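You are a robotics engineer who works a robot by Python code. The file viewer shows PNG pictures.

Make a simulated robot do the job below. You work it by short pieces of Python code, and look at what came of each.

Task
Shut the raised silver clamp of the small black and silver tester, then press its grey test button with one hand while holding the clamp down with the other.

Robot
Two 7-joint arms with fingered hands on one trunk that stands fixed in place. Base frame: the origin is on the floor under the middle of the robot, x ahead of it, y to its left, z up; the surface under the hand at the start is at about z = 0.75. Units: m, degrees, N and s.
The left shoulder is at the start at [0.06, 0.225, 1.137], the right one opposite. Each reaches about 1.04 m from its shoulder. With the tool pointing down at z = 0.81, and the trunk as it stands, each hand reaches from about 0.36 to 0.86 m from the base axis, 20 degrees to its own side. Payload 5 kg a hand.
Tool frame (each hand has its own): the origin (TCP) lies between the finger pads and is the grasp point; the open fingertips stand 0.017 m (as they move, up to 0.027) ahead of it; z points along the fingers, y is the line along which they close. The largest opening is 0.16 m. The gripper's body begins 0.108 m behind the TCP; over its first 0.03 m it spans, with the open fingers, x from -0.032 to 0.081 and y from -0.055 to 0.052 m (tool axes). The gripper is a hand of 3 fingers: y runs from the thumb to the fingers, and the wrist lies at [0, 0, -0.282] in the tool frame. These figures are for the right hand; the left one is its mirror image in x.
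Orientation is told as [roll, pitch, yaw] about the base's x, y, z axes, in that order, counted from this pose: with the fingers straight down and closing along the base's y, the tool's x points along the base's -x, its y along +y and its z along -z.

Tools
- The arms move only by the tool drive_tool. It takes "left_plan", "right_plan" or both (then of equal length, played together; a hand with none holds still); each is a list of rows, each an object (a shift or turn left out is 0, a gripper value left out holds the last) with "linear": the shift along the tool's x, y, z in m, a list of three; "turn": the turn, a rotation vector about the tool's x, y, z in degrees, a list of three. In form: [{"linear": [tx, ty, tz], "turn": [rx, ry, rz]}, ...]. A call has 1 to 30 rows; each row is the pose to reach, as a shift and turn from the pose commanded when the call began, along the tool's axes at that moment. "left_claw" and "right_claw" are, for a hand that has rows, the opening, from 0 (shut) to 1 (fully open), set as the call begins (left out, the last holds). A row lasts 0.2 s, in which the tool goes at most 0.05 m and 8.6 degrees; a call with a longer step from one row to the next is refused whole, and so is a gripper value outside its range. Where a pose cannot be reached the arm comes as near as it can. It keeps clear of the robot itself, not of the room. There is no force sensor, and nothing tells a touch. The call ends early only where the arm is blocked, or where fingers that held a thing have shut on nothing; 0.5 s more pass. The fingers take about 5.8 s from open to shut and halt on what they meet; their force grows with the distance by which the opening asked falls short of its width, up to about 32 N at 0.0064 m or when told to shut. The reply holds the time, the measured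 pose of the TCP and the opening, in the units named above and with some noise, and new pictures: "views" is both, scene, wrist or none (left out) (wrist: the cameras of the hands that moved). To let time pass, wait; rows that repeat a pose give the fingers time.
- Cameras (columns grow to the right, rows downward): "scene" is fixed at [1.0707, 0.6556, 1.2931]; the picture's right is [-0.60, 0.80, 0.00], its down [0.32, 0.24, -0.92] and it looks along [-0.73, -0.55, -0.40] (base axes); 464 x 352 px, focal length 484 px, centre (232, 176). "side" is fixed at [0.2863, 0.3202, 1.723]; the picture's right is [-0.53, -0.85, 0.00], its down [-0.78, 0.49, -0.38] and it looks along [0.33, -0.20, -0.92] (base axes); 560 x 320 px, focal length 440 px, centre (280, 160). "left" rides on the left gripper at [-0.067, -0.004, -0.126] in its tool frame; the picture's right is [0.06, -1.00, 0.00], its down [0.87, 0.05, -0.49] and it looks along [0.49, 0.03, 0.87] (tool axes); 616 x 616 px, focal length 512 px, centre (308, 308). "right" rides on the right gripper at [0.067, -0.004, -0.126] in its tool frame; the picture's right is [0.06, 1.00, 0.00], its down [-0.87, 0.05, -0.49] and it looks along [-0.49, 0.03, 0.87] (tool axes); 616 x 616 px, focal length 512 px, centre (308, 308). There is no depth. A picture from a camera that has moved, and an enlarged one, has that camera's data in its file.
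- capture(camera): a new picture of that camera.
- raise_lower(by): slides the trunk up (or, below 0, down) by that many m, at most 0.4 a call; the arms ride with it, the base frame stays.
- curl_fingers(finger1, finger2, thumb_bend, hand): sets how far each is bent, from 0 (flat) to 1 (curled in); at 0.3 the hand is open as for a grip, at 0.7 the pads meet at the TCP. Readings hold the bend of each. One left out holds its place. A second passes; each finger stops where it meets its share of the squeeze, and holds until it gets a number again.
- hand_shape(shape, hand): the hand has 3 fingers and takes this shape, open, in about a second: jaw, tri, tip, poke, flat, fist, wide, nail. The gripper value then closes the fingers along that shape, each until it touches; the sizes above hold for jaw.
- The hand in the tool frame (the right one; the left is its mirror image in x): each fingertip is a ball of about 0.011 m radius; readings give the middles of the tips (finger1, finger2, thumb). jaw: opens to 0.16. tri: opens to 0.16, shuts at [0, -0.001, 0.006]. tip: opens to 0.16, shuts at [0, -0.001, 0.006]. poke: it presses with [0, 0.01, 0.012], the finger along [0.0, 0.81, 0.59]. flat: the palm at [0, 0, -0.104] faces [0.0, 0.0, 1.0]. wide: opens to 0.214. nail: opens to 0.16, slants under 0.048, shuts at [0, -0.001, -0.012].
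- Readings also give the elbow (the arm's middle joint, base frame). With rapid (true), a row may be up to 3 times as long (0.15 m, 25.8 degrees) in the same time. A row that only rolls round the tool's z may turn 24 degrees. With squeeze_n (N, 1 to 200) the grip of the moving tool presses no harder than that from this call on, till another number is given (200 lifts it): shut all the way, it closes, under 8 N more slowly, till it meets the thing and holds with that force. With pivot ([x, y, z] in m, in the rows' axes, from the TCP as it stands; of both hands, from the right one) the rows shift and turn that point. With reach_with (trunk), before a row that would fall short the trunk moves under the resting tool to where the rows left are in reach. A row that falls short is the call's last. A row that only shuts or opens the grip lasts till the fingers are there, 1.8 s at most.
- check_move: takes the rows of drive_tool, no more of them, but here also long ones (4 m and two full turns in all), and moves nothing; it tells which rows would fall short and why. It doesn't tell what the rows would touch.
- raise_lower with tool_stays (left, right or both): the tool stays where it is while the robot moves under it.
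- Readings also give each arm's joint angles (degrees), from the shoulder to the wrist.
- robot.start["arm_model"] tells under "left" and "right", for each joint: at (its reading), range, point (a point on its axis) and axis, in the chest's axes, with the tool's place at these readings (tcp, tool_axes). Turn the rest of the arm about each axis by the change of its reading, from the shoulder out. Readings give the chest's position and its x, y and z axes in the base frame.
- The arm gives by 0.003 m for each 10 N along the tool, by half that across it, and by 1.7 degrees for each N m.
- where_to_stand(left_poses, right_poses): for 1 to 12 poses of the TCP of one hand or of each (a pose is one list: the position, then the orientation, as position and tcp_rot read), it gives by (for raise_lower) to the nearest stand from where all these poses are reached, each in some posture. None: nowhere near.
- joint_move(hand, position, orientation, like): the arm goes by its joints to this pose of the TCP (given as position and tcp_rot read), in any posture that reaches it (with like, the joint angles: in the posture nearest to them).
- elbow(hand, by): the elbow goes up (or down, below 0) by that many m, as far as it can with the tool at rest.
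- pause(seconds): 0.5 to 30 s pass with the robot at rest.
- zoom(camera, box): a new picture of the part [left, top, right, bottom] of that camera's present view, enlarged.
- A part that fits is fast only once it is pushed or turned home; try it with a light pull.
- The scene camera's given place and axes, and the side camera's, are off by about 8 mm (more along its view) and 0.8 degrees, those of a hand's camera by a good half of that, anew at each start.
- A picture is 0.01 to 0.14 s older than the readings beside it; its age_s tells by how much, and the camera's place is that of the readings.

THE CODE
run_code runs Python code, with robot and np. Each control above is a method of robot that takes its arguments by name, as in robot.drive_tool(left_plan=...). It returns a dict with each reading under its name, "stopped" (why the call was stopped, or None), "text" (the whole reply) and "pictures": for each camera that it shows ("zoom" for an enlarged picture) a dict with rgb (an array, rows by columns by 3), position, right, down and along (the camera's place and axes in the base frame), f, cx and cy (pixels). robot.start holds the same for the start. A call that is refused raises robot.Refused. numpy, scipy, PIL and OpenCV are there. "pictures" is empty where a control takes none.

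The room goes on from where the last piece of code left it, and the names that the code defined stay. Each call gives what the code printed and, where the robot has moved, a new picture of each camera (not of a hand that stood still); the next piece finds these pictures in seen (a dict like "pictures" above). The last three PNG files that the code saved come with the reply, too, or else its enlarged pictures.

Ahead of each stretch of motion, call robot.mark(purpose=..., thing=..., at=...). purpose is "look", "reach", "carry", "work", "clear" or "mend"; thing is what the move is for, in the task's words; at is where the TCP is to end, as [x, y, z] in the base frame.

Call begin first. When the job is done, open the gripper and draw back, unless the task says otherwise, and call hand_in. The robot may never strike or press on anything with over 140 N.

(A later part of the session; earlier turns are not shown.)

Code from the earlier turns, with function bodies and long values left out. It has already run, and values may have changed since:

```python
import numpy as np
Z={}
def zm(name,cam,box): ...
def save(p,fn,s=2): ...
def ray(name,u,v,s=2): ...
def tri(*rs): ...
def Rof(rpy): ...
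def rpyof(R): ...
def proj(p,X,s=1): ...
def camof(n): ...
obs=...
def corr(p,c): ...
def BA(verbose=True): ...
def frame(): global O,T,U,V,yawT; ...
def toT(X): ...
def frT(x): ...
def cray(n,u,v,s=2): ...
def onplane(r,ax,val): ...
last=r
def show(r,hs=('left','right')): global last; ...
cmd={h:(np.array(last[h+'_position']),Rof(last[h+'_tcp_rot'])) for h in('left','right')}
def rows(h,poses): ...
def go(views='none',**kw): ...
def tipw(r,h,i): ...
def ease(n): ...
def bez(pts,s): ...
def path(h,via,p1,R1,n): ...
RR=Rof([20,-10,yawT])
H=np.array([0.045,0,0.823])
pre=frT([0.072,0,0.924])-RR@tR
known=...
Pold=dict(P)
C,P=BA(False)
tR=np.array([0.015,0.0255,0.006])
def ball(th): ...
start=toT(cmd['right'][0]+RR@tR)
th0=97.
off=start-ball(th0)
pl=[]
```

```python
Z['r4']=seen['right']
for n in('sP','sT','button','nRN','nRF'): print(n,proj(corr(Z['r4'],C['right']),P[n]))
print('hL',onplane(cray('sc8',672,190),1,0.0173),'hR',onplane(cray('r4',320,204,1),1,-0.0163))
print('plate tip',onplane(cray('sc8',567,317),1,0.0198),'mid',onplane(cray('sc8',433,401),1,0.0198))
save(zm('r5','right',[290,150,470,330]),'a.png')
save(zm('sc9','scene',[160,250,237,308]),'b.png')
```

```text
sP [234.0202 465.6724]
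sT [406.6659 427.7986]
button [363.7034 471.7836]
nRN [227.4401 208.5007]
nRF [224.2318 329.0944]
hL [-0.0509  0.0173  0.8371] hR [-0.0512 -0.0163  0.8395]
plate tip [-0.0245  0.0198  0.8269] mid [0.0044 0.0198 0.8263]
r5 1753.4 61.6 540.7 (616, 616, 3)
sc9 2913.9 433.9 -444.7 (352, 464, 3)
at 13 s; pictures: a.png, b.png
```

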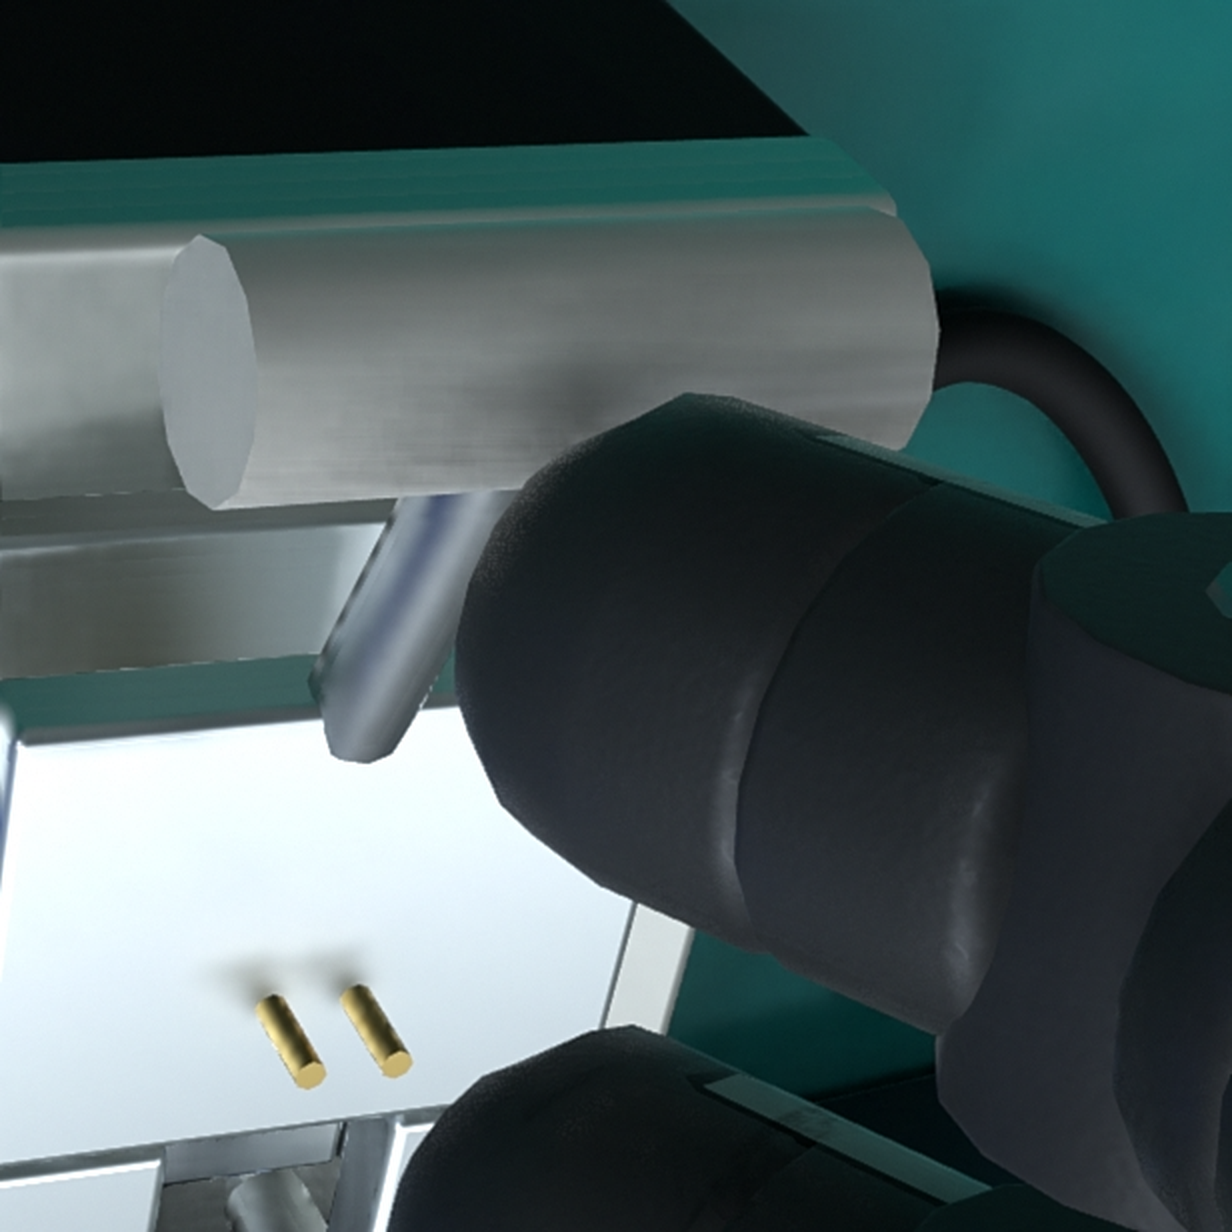

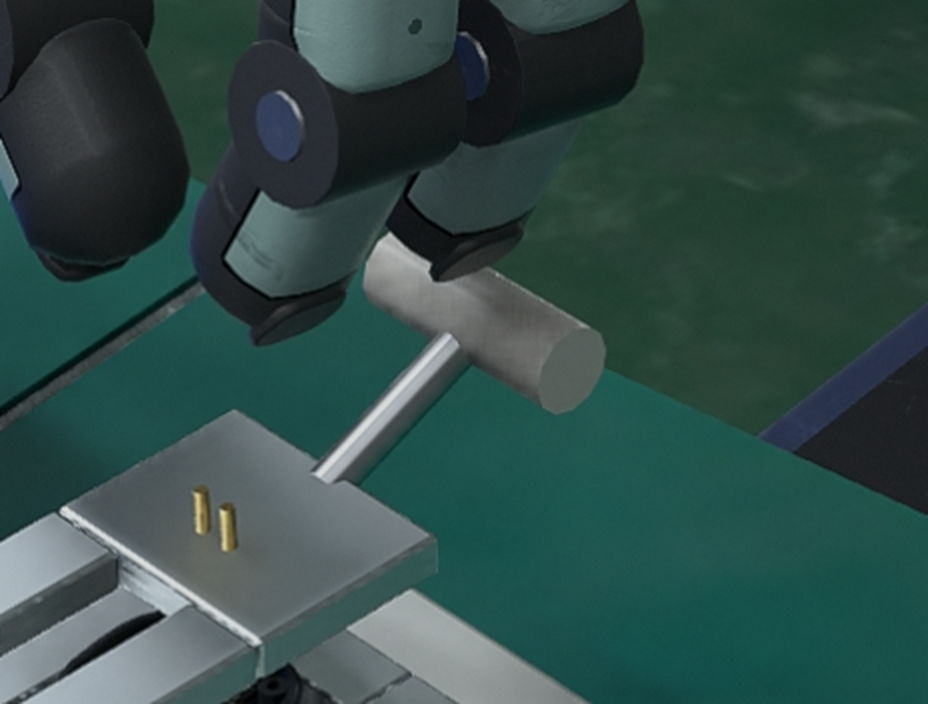

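```python
p0=cmd['right'][0]
tg=p0+T@np.array([-0.003,0,-0.0095])
robot.mark(purpose="work",thing="hold the silver clamp down",at=tg.tolist())
r=go(right=[(p0+T@np.array(d),RR) for d in([-0.002,0,-0.003],[-0.003,0,-0.006],[-0.003,0,-0.008],[-0.003,0,-0.0095])])
save(zm('r5','right',[290,150,470,330]),'a.png',1)
save(zm('sc9','scene',[160,250,237,308]),'b.png')
```

```text
t 14.6 stopped None
right [0.6073, 0.1859, 0.854] [20.7, -10.1, -7.3] jaw 0.0328 [0.62, 0.62, 0.62] [[0.0153, 0.0268, 0.0054], [-0.0155, 0.0256, 0.0064], [0.0003, -0.0285, 0.005]] [-28.3, 60.7, 3.4, 91.3, -33.7, 23.0, -37.1] [0.3826, -0.1146, 1.35]
 err [ 0.0002 -0.0001  0.0037]  tipsT [array([-0.0516, -0.0001,  0.8557]), array([-0.0211, -0.001 ,  0.8597]), array([-0.0337, -0.052 ,  0.8394])]
r5 1753.4 61.6 540.7 (616, 616, 3)
sc9 2913.9 433.9 -444.7 (352, 464, 3)
at 15 s; pictures: scene, right, side, a.png, b.png
```

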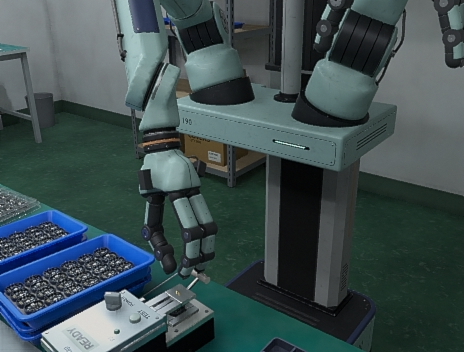

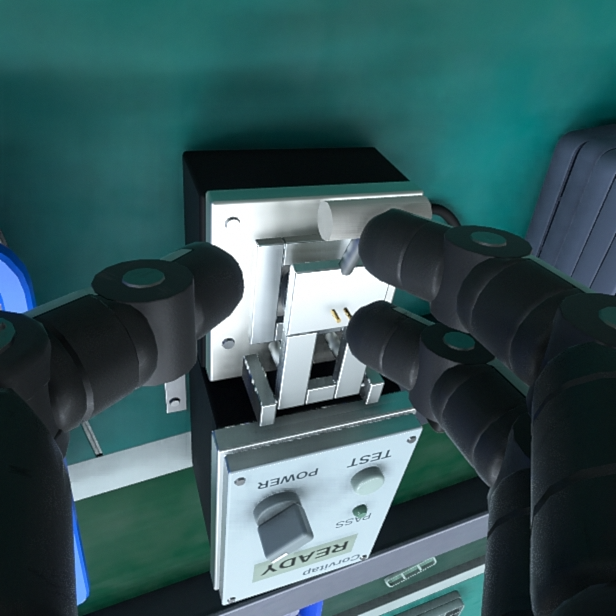

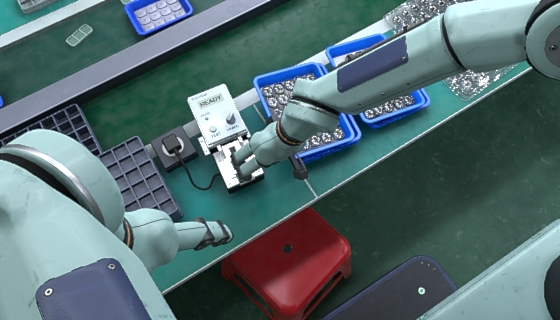

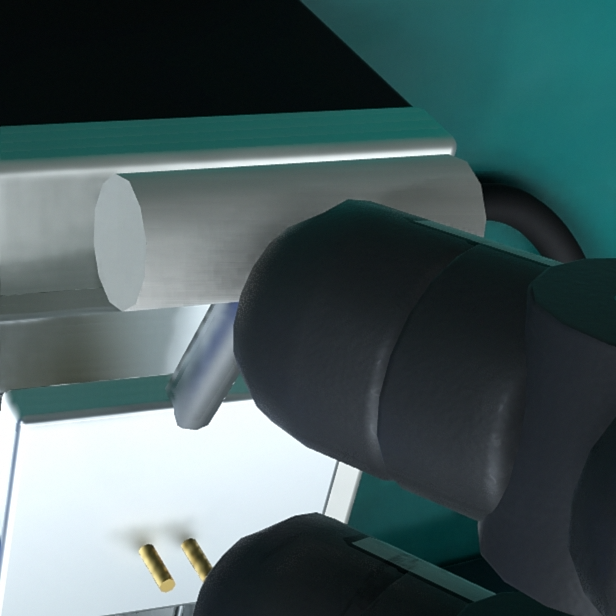

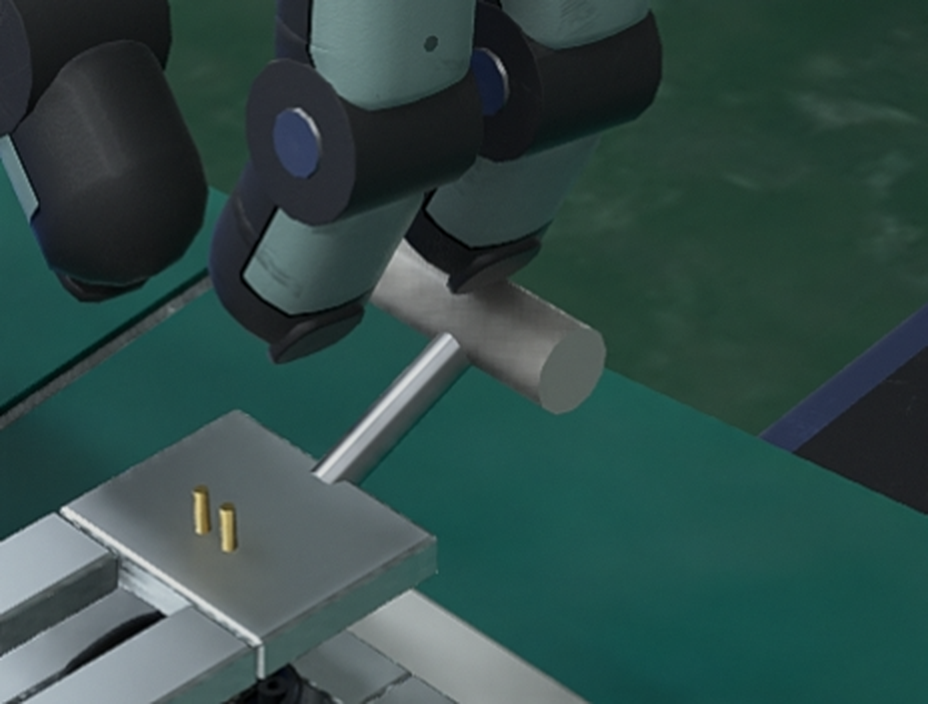

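```python
x,e=tri(ray(corr(seen['scene'],C['scene']),277,338,1),ray(corr(seen['side'],C['side']),180,211,1),ray(corr(seen['right'],C['right']),570,136,1));print('black tray corner',toT(x),e)
RL=Rof([0,0,yawT]);tL=np.array(last['left_fingertips'][2])
hover=P['button']+[0,0,0.011+0.018]-RL@tL
plL=path('left',[[0.745,0.35,1.06]],hover,RL,19)
print(hover,robot.check_move(left_plan=rows('left',plL))['text'])
print(max(np.linalg.norm(a[0]-b[0]) for a,b in zip(plL,plL[1:])))
```

```text
black tray corner [-0.052   0.1493  0.7894] [0.013, 0.0158, 0.0172]
[0.7453 0.311  0.8854] every row is in reach
left fingertips at the last pose, as now bent (base frame): [[0.771, 0.399, 0.88], [0.741, 0.403, 0.88], [0.733, 0.219, 0.881]]
0.0405146351738923
at 15 s; pictures: scene, side
```

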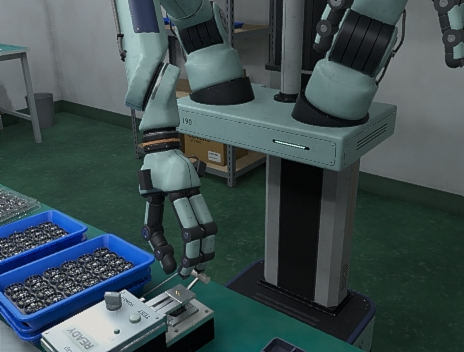

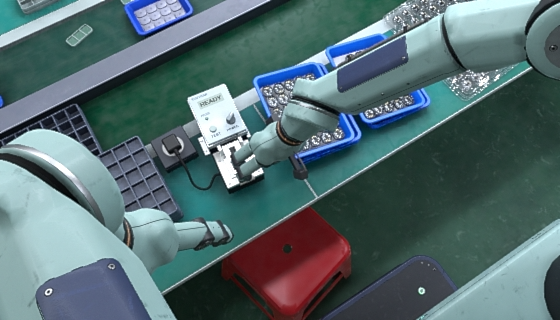

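```python
save(zm('sc10','scene',[245,300,325,352]),'a.png',1)
save(zm('sd10','side',[20,95,230,235]),'b.png',2)
x,e=tri(ray(corr(seen['scene'],C['scene']),277,338,1),ray(corr(seen['side'],C['side']),180,211,1));print(toT(x),e)
for z in(0.78,0.80,0.82,0.84): print(z,proj(corr(Z['sd10'],C['side']),[0.741,0.403,z],2),proj(corr(Z['sd10'],C['side']),[0.771,0.399,z],2))
```

```text
sc10 2804.6 -75.4 -668.8 (352, 464, 3)
sd10 1004.8 634.3 148.6 (320, 560, 3)
[-0.0484  0.1592  0.8127] [0.0012, 0.0012]
0.78 [658.2469 381.4544] [639.8696 330.648 ]
0.8 [646.971  367.7801] [628.3723 316.181 ]
0.82 [635.2685 353.5884] [616.4446 301.1725]
0.84 [623.1147 338.8494] [604.0618 285.5914]
at 15 s; pictures: a.png, b.png
```

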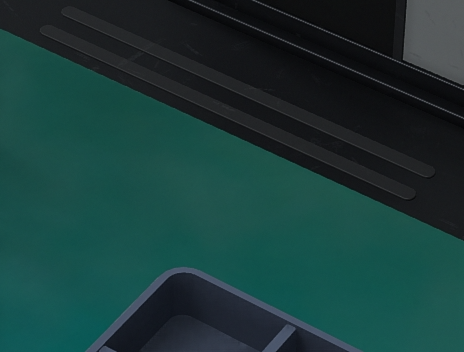

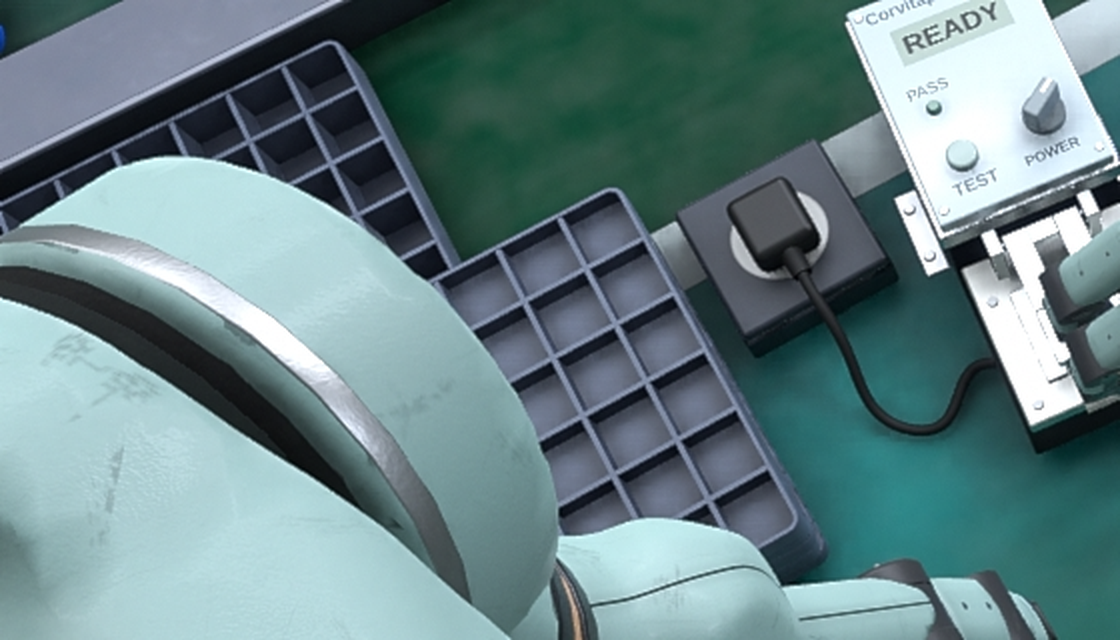

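```python
robot.mark(purpose="reach",thing="grey test button",at=hover.tolist())
r=go(left=plL);show(r,['right'])
save(zm('r6','right',[280,400,460,580]),'a.png',1)
save(zm('sc11','scene',[95,275,175,335]),'b.png',2)
save(zm('sd11','side',[165,85,265,142]),'c.png',1)
```

```text
t 18.7 stopped None
left [0.7452, 0.311, 0.8874] [-0.1, 0.0, -7.1] jaw 0.1599 [0.3, 0.3, 0.3] [[-0.0153, 0.0907, 0.0062], [0.0151, 0.0907, 0.0067], [-0.0008, -0.0922, 0.0039]] [9.9, 57.2, 8.8, 60.4, -51.9, 76.0, 70.1] [0.4156, 0.3431, 1.2956]
 err [-0.0001  0.      0.002 ]  tipsT [array([0.1007, 0.2048, 0.881 ]), array([0.0703, 0.2048, 0.8805]), array([0.0863, 0.0219, 0.8837])]
t 18.7 stopped None
right [0.6073, 0.1858, 0.8541] [20.9, -10.0, -7.3] jaw 0.0332 [0.62, 0.62, 0.62] [[0.0153, 0.0268, 0.0054], [-0.0155, 0.0256, 0.0064], [0.0003, -0.0285, 0.005]] [-28.3, 60.6, 3.5, 91.3, -33.6, 23.1, -37.2] [0.3853, -0.1139, 1.3501]
r6 1753.4 95.8 -314.8 (616, 616, 3)
sc11 2804.6 794.6 -572.2 (352, 464, 3)
sd11 2461.7 644.0 420.4 (320, 560, 3)
at 19 s; pictures: scene, left, side, a.png, b.png, c.png
```

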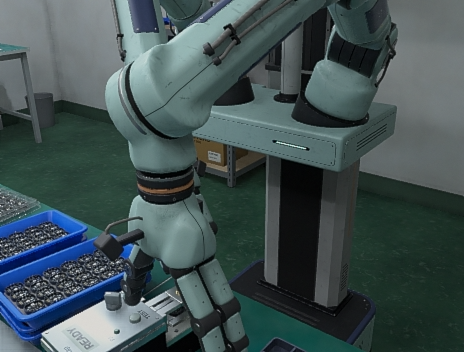

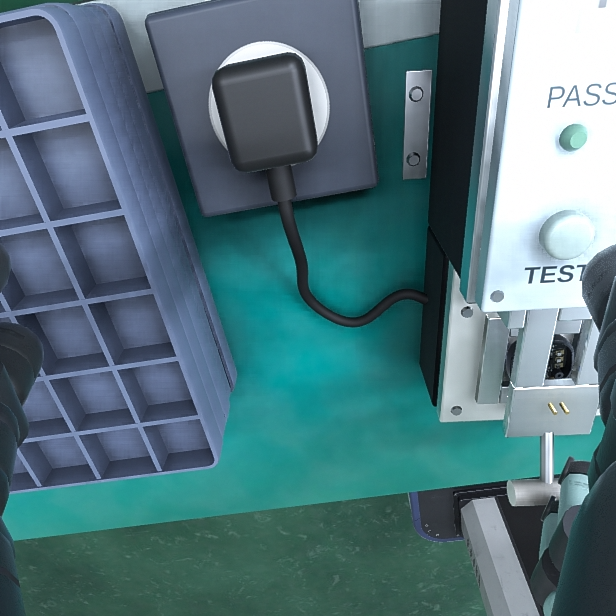

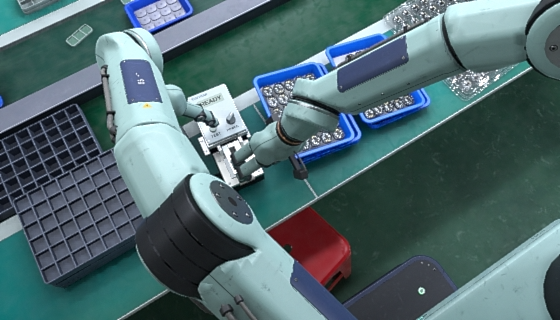

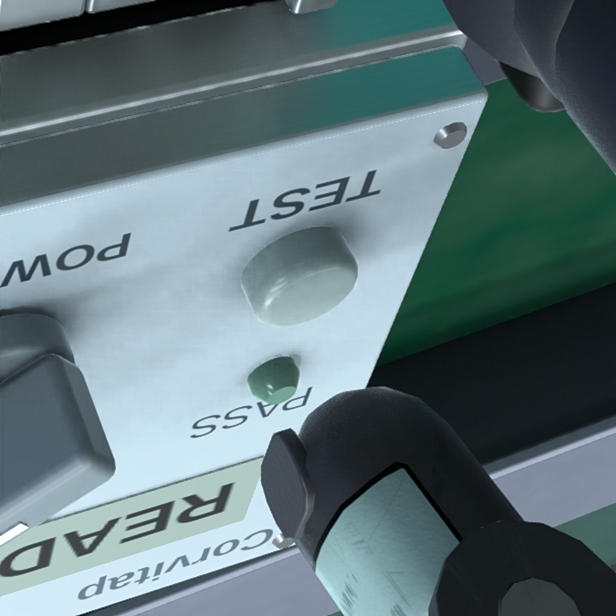

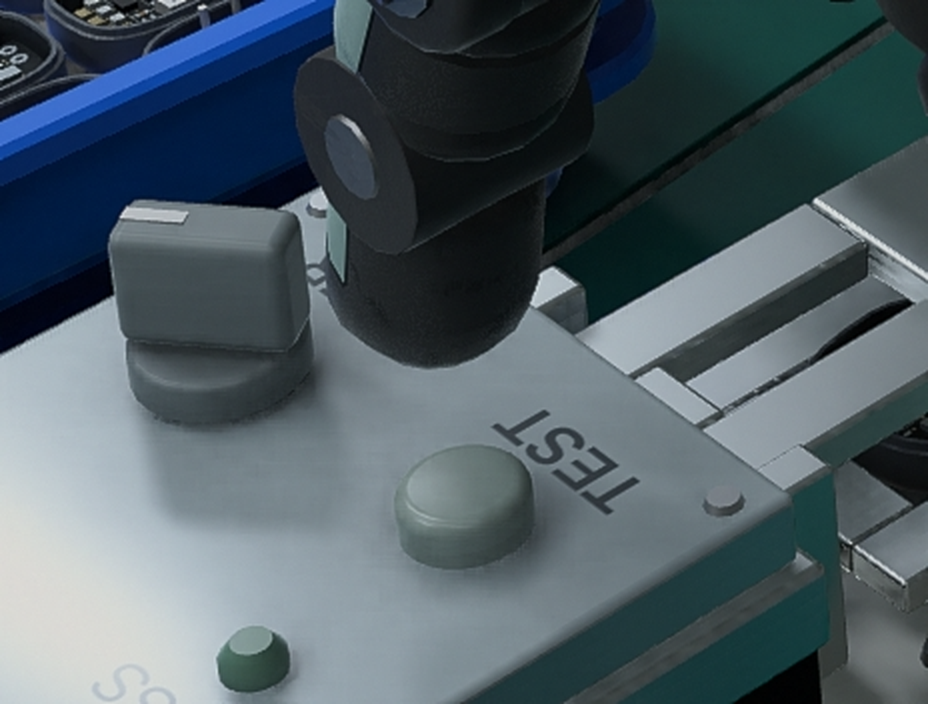

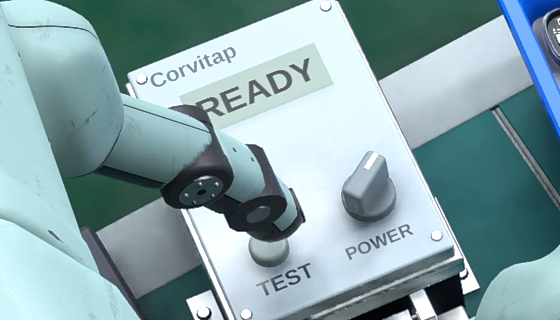

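```python
a,e=tri(cray('sc11',435,265),cray('r6',372,459,1),cray('sd11',277,213,1));print('thumb',toT(a),e)
b,e=tri(cray('sc11',466,484),cray('r6',306,286,1),cray('sd11',268,244,1));print('button',toT(b),e)
print(toT(b)-toT(a))
```

```text
thumb [0.0832 0.0174 0.8796] [0.0011, 0.0028, 0.0019]
button [0.0864 0.0229 0.8528] [0.0006, 0.0012, 0.0007]
[ 0.0032  0.0054 -0.0269]
at 19 s; pictures: none, as the robot has not moved
```

```python
save(zm('sd12','side',[170,100,263,153]),'a.png',2)
rs=[]
for n,bq,tq,s in[('sc11',(466,484),(437,263),2),('r6',(306,286),(372,459),1),('sd11',(268,244),(274,211),1)]:
    d=proj(corr(Z[n],C[camof(n)]),P['button'],s)-bq
    rs.append(cray(n,*(np.array(tq)+d),s)); print(n,d,'reading projects to',proj(corr(Z[n],C[camof(n)]),tipw(last,'left',2),s)-d)
for c in([0,1,2],[0,1],[0,2],[1,2]):
    a,e=tri(*[rs[i] for i in c]);print(c,toT(P['button'])-toT(a),e)
print(proj(seen['left'],P['button']),proj(seen['left'],P['sT']),proj(seen['left'],tipw(last,'left',2)))
```

```text
sd12 2647.0 662.4 361.7 (320, 560, 3)
sc11 [-0.7241 -0.3298] reading projects to [441.4776 266.0593]
r6 [-13.5518   6.3091] reading projects to [407.7072 498.7546]
sd11 [1.3709 0.4505] reading projects to [256.8855 208.5729]
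[0, 1, 2] [ 0.0027  0.0049 -0.0272] [0.0004, 0.0016, 0.0013]
[0, 1] [ 0.0031  0.0044 -0.027 ] [0.001, 0.001]
[0, 2] [ 0.0023  0.0055 -0.0276] [0.0005, 0.0005]
[1, 2] [ 0.0025  0.0047 -0.0268] [0.0015, 0.0015]
[582.7885 229.1341] [510.1388 286.8574] [635.0392 269.755 ]
at 19 s; pictures: a.png
```

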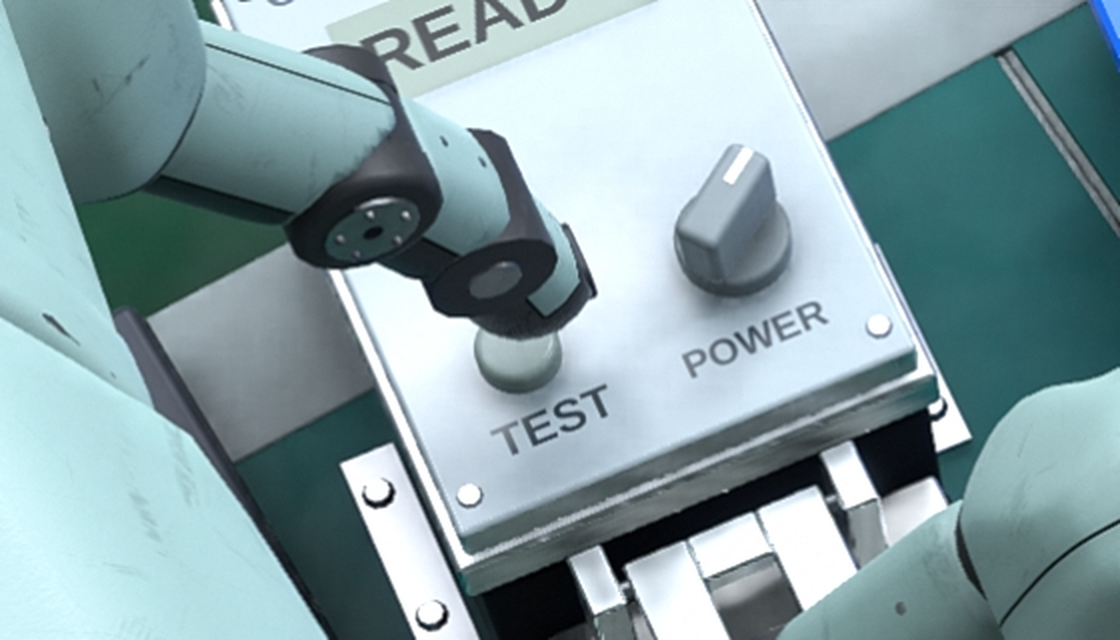

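```python
p0=cmd['left'][0]
ds=[[0.001,0.002,-0.002],[0.0022,0.004,-0.006],[0.0027,0.005,-0.011],[0.0027,0.005,-0.015],[0.0027,0.005,-0.018],[0.0027,0.005,-0.0205],[0.0027,0.005,-0.0225]]
robot.mark(purpose="work",thing="press the grey test button",at=(p0+T@np.array(ds[-1])).tolist())
r=go(left=[(p0+T@np.array(d),RL) for d in ds]);show(r,['right'])
save(zm('r6','right',[240,410,440,610]),'a.png',1)
save(zm('sc11','scene',[95,275,175,335]),'b.png',2)
save(zm('sd11','side',[165,85,265,142]),'c.png',1)
```

```text
t 20.4 stopped None
left [0.7471, 0.3145, 0.8657] [-0.4, 0.1, -7.1] jaw 0.1599 [0.3, 0.3, 0.3] [[-0.0153, 0.0907, 0.0062], [0.0151, 0.0907, 0.0067], [-0.0008, -0.0922, 0.0039]] [10.9, 59.0, 8.7, 59.6, -51.3, 74.3, 70.1] [0.4188, 0.3448, 1.2763]
 err [-0.0015 -0.0011  0.0028]  tipsT [array([0.1022, 0.2085, 0.8588]), array([0.0718, 0.2084, 0.8584]), array([0.0877, 0.0256, 0.8624])]
t 20.4 stopped None
right [0.6074, 0.186, 0.8554] [20.9, -10.0, -7.3] jaw 0.0322 [0.62, 0.62, 0.62] [[0.015, 0.0253, 0.0066], [-0.0155, 0.0256, 0.0064], [0.0003, -0.0285, 0.005]] [-28.2, 60.6, 3.6, 91.3, -33.6, 23.1, -37.2] [0.3853, -0.1139, 1.3501]
r6 1578.1 209.4 -314.2 (616, 616, 3)
sc11 2804.6 794.6 -572.2 (352, 464, 3)
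sd11 2461.7 644.0 420.4 (320, 560, 3)
at 20 s; pictures: scene, left, side, a.png, b.png, c.png
```

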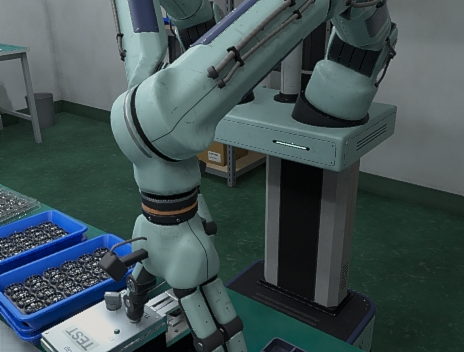

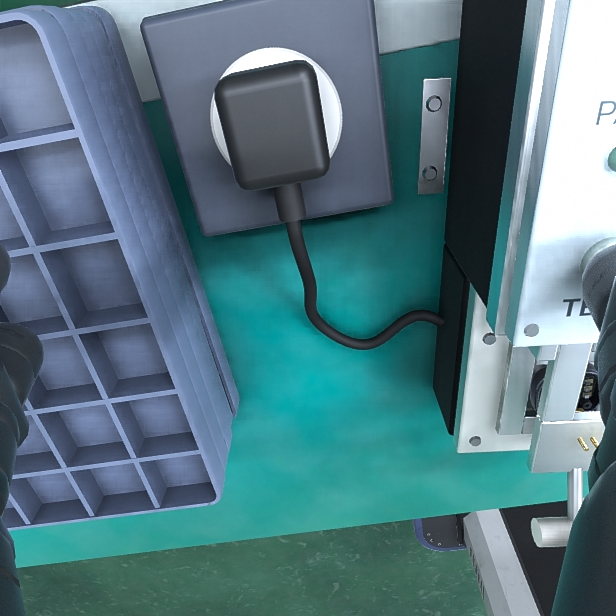

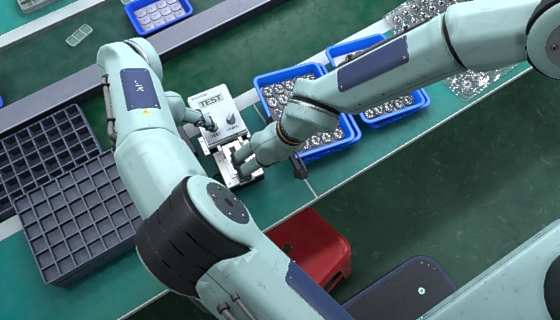

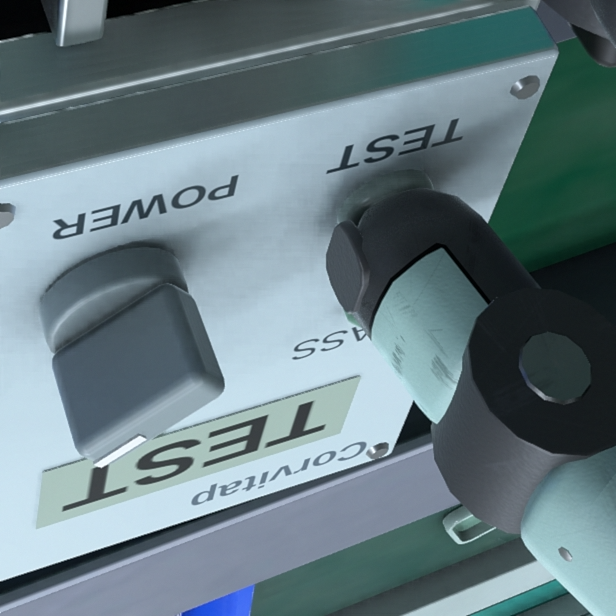

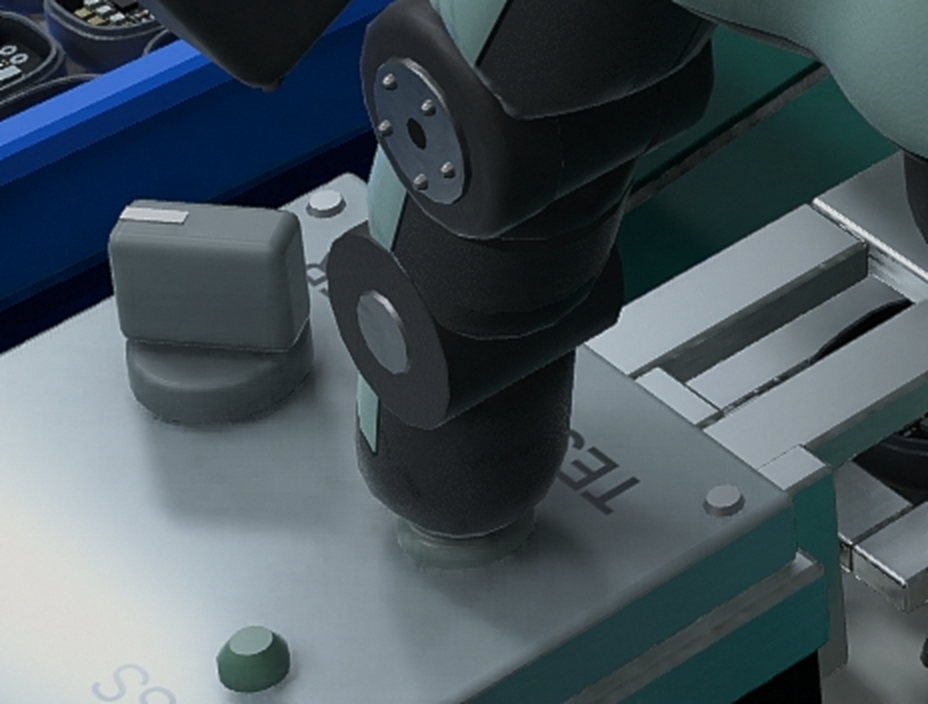

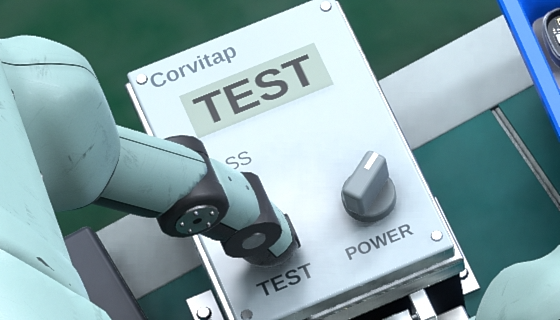

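```python
r=robot.pause(seconds=1.0);show(r)
save(zm('sc11','scene',[60,280,170,352]),'b.png',1)
save(zm('sd11','side',[165,85,265,142]),'c.png',1)
```

```text
t 21.4 stopped None
left [0.7471, 0.3145, 0.8657] [-0.5, 0.1, -7.1] jaw 0.1599 [0.3, 0.3, 0.3] [[-0.0153, 0.0907, 0.0062], [0.0151, 0.0907, 0.0067], [-0.0008, -0.0922, 0.0039]] [11.0, 59.0, 8.8, 59.6, -51.3, 74.2, 70.1] [0.4172, 0.3426, 1.2755]
right [0.6074, 0.186, 0.8554] [20.8, -9.9, -7.5] jaw 0.0322 [0.62, 0.62, 0.62] [[0.0147, 0.0273, 0.0071], [-0.0155, 0.0256, 0.0064], [0.0003, -0.0285, 0.005]] [-28.2, 60.6, 3.6, 91.3, -33.6, 23.1, -37.2] [0.3853, -0.1139, 1.3501]
sc11 2039.7 725.5 -390.4 (352, 464, 3)
sd11 2461.7 644.0 420.4 (320, 560, 3)
at 21 s; pictures: scene, side, b.png, c.png
```

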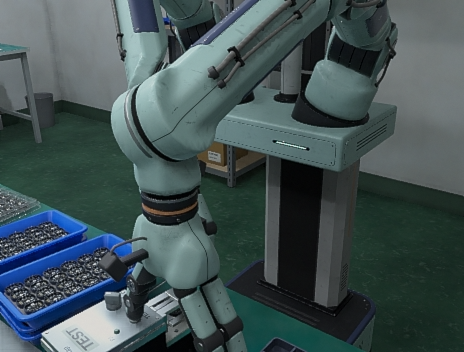

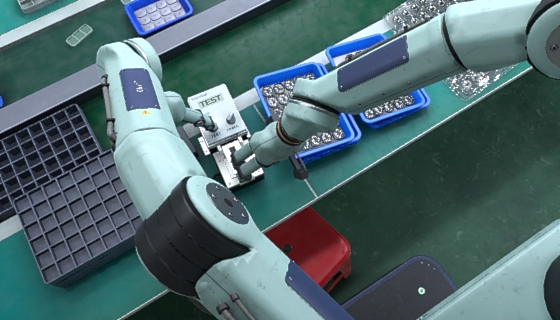

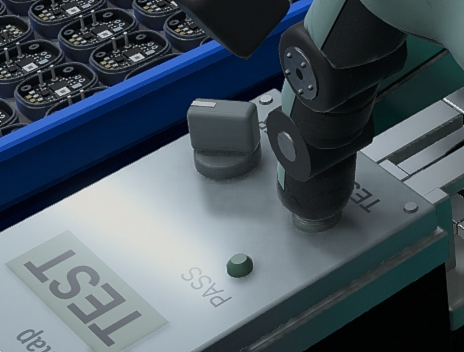

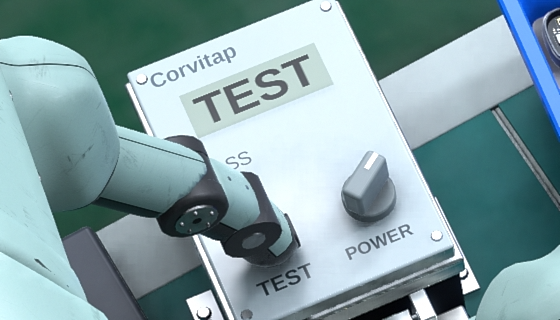

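```python
p0=cmd['left'][0];endL=p0+np.array([-0.04,0.06,0.14])
robot.mark(purpose="clear",thing="grey test button",at=endL.tolist())
r=go(left=path('left',[p0+[0,0,0.09]],endL,RL,9));show(r,['right'])
save(zm('r5','right',[290,150,470,330]),'a.png',1)
save(zm('sc11','scene',[60,250,220,352]),'b.png',2)
save(zm('sd11','side',[165,85,265,142]),'c.png',1)
```

```text
t 23.7 stopped None
left [0.7077, 0.3762, 1.0044] [-0.2, 0.1, -7.1] jaw 0.1599 [0.3, 0.3, 0.3] [[-0.0153, 0.0907, 0.0062], [0.0151, 0.0907, 0.0067], [-0.0008, -0.0922, 0.0039]] [13.4, 44.2, 10.4, 64.0, -53.5, 85.9, 60.7] [0.3592, 0.375, 1.3588]
 err [-0.0009  0.0006  0.0015]  tipsT [array([0.0554, 0.2648, 0.9979]), array([0.025 , 0.2648, 0.9974]), array([0.041 , 0.0819, 1.0008])]
t 23.7 stopped None
right [0.6075, 0.1861, 0.8551] [20.8, -9.9, -7.5] jaw 0.0323 [0.62, 0.62, 0.62] [[0.0147, 0.0273, 0.0062], [-0.0155, 0.0256, 0.0064], [0.0003, -0.0285, 0.005]] [-28.3, 60.7, 3.5, 91.3, -33.6, 23.0, -37.1] [0.3865, -0.1146, 1.3516]
r5 1753.4 61.6 540.7 (616, 616, 3)
sc11 1402.3 498.8 -158.4 (352, 464, 3)
sd11 2461.7 644.0 420.4 (320, 560, 3)
at 24 s; pictures: scene, left, side, a.png, b.png, c.png
```

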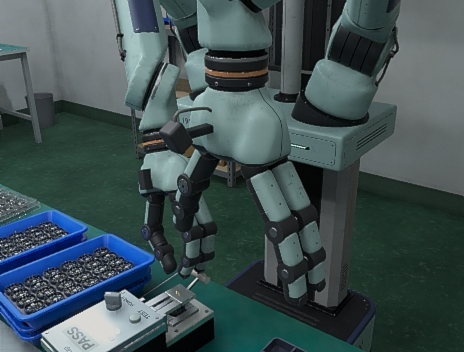

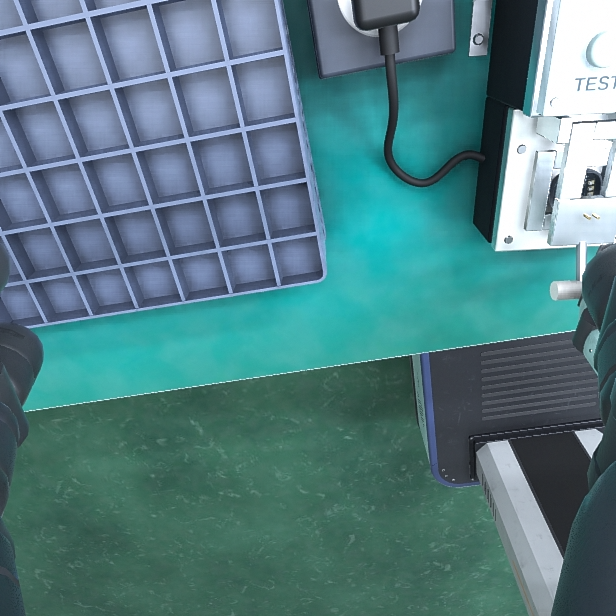

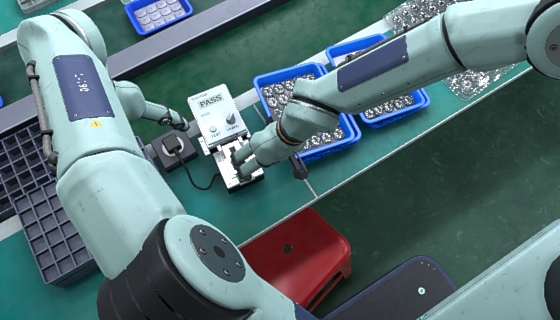

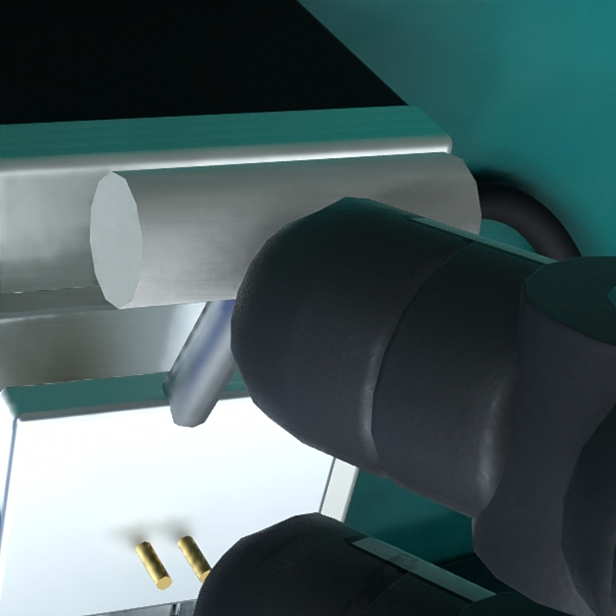

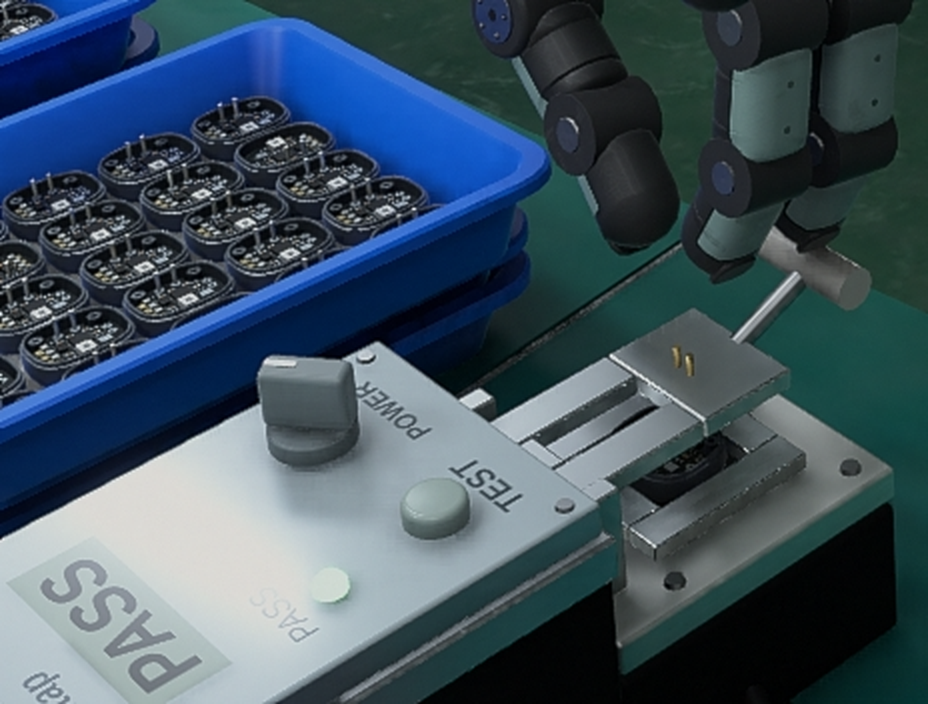

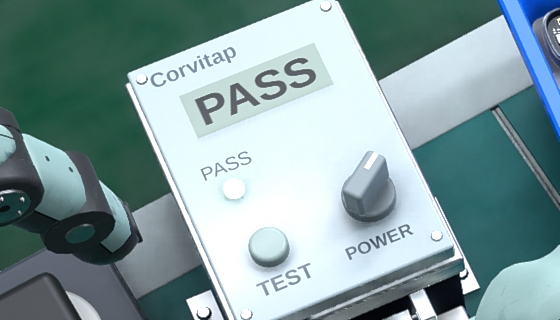

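```python
p0=cmd['right'][0];endR=p0+np.array([-0.04,-0.10,0.16])
robot.mark(purpose="clear",thing="silver clamp",at=endR.tolist())
r=go(right=[(p0+[0,0,z],RR) for z in(0.008,0.022,0.04)])
r=go(right=path('right',[p0+[0,-0.01,0.12]],endR,Rof([8,-4,yawT]),12),right_claw=1.0)
save(zm('sc9','scene',[160,250,237,308]),'a.png',1)
save(zm('sc11','scene',[60,250,220,352]),'b.png',2)
save(zm('sd11','side',[140,70,360,200]),'c.png',2)
```

```text
t 24.7 stopped None
right [0.6082, 0.1865, 0.8898] [20.1, -10.2, -7.3] jaw 0.0326 [0.62, 0.62, 0.62] [[0.0147, 0.0273, 0.0062], [-0.0155, 0.0256, 0.0064], [0.0003, -0.0285, 0.005]] [-29.1, 57.5, 4.3, 91.0, -33.9, 27.8, -38.7] [0.3691, -0.1186, 1.3684]
 err [ 0.0011  0.0005 -0.0005]  tipsT [array([-0.0501,  0.0014,  0.8907]), array([-0.0202, -0.0002,  0.8953]), array([-0.0329, -0.0515,  0.8755])]
t 27.6 stopped None
right [0.5669, 0.087, 1.0084] [8.3, -3.8, -6.9] jaw 0.1602 [0.3, 0.29, 0.3] [[0.0152, 0.0908, 0.007], [-0.0149, 0.0908, 0.0075], [0.0002, -0.0922, 0.0055]] [-29.3, 42.3, 4.7, 93.2, -36.8, 57.6, -51.9] [0.3176, -0.1772, 1.4417]
 err [-0.0002  0.001  -0.0019]  tipsT [array([-0.0796, -0.0395,  1.0136]), array([-0.0496, -0.0393,  1.0151]), array([-0.0624, -0.2207,  0.9897])]
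sc9 2913.9 433.9 -444.7 (352, 464, 3)
sc11 1402.3 498.8 -158.4 (352, 464, 3)
sd11 1082.1 353.8 221.5 (320, 560, 3)
at 28 s; pictures: scene, right, side, a.png, b.png, c.png
```

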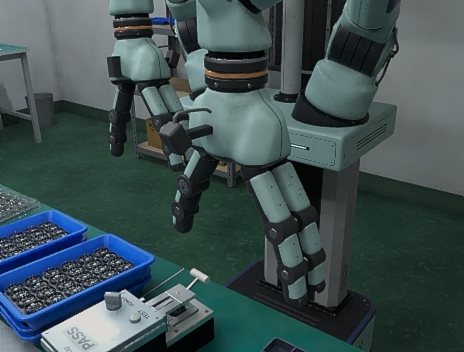

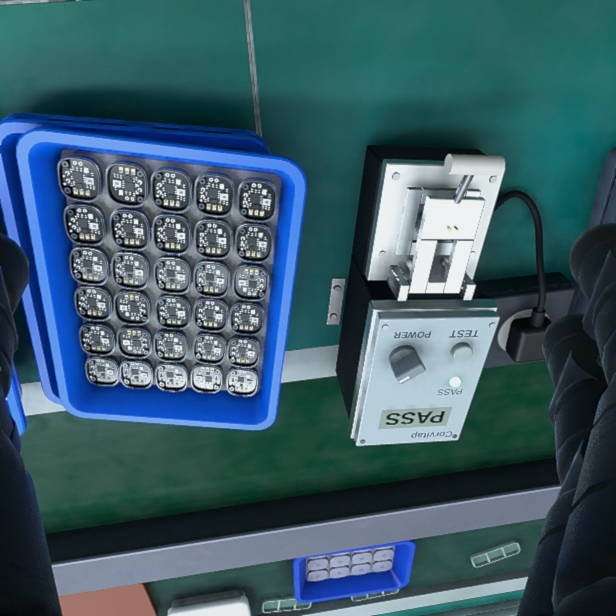

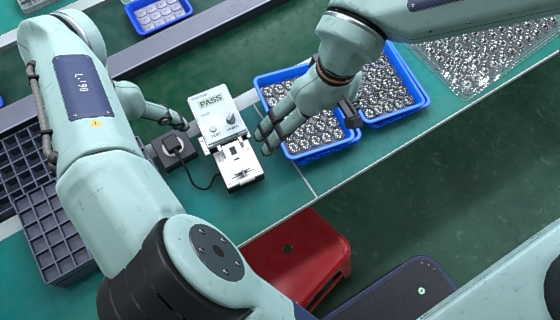

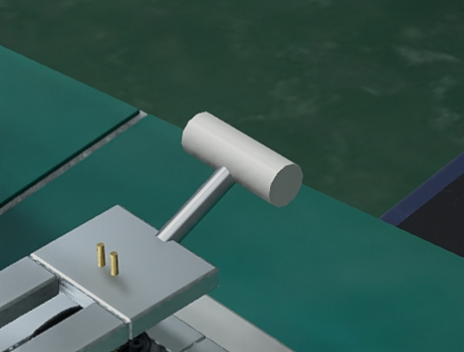

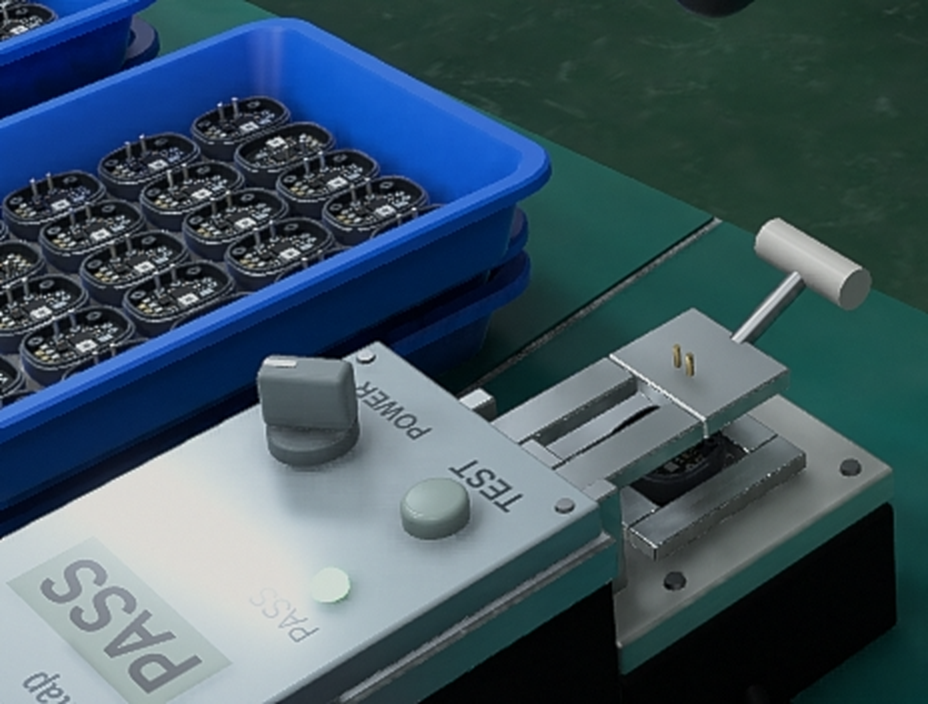

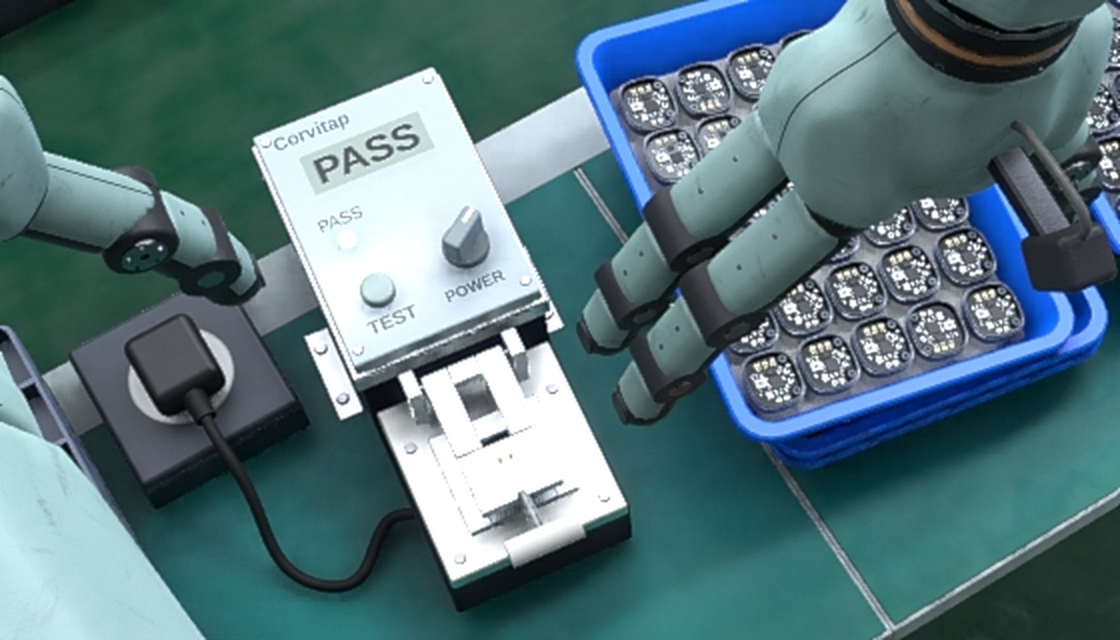

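Request:
hand_in()

```text
Handed in.
```

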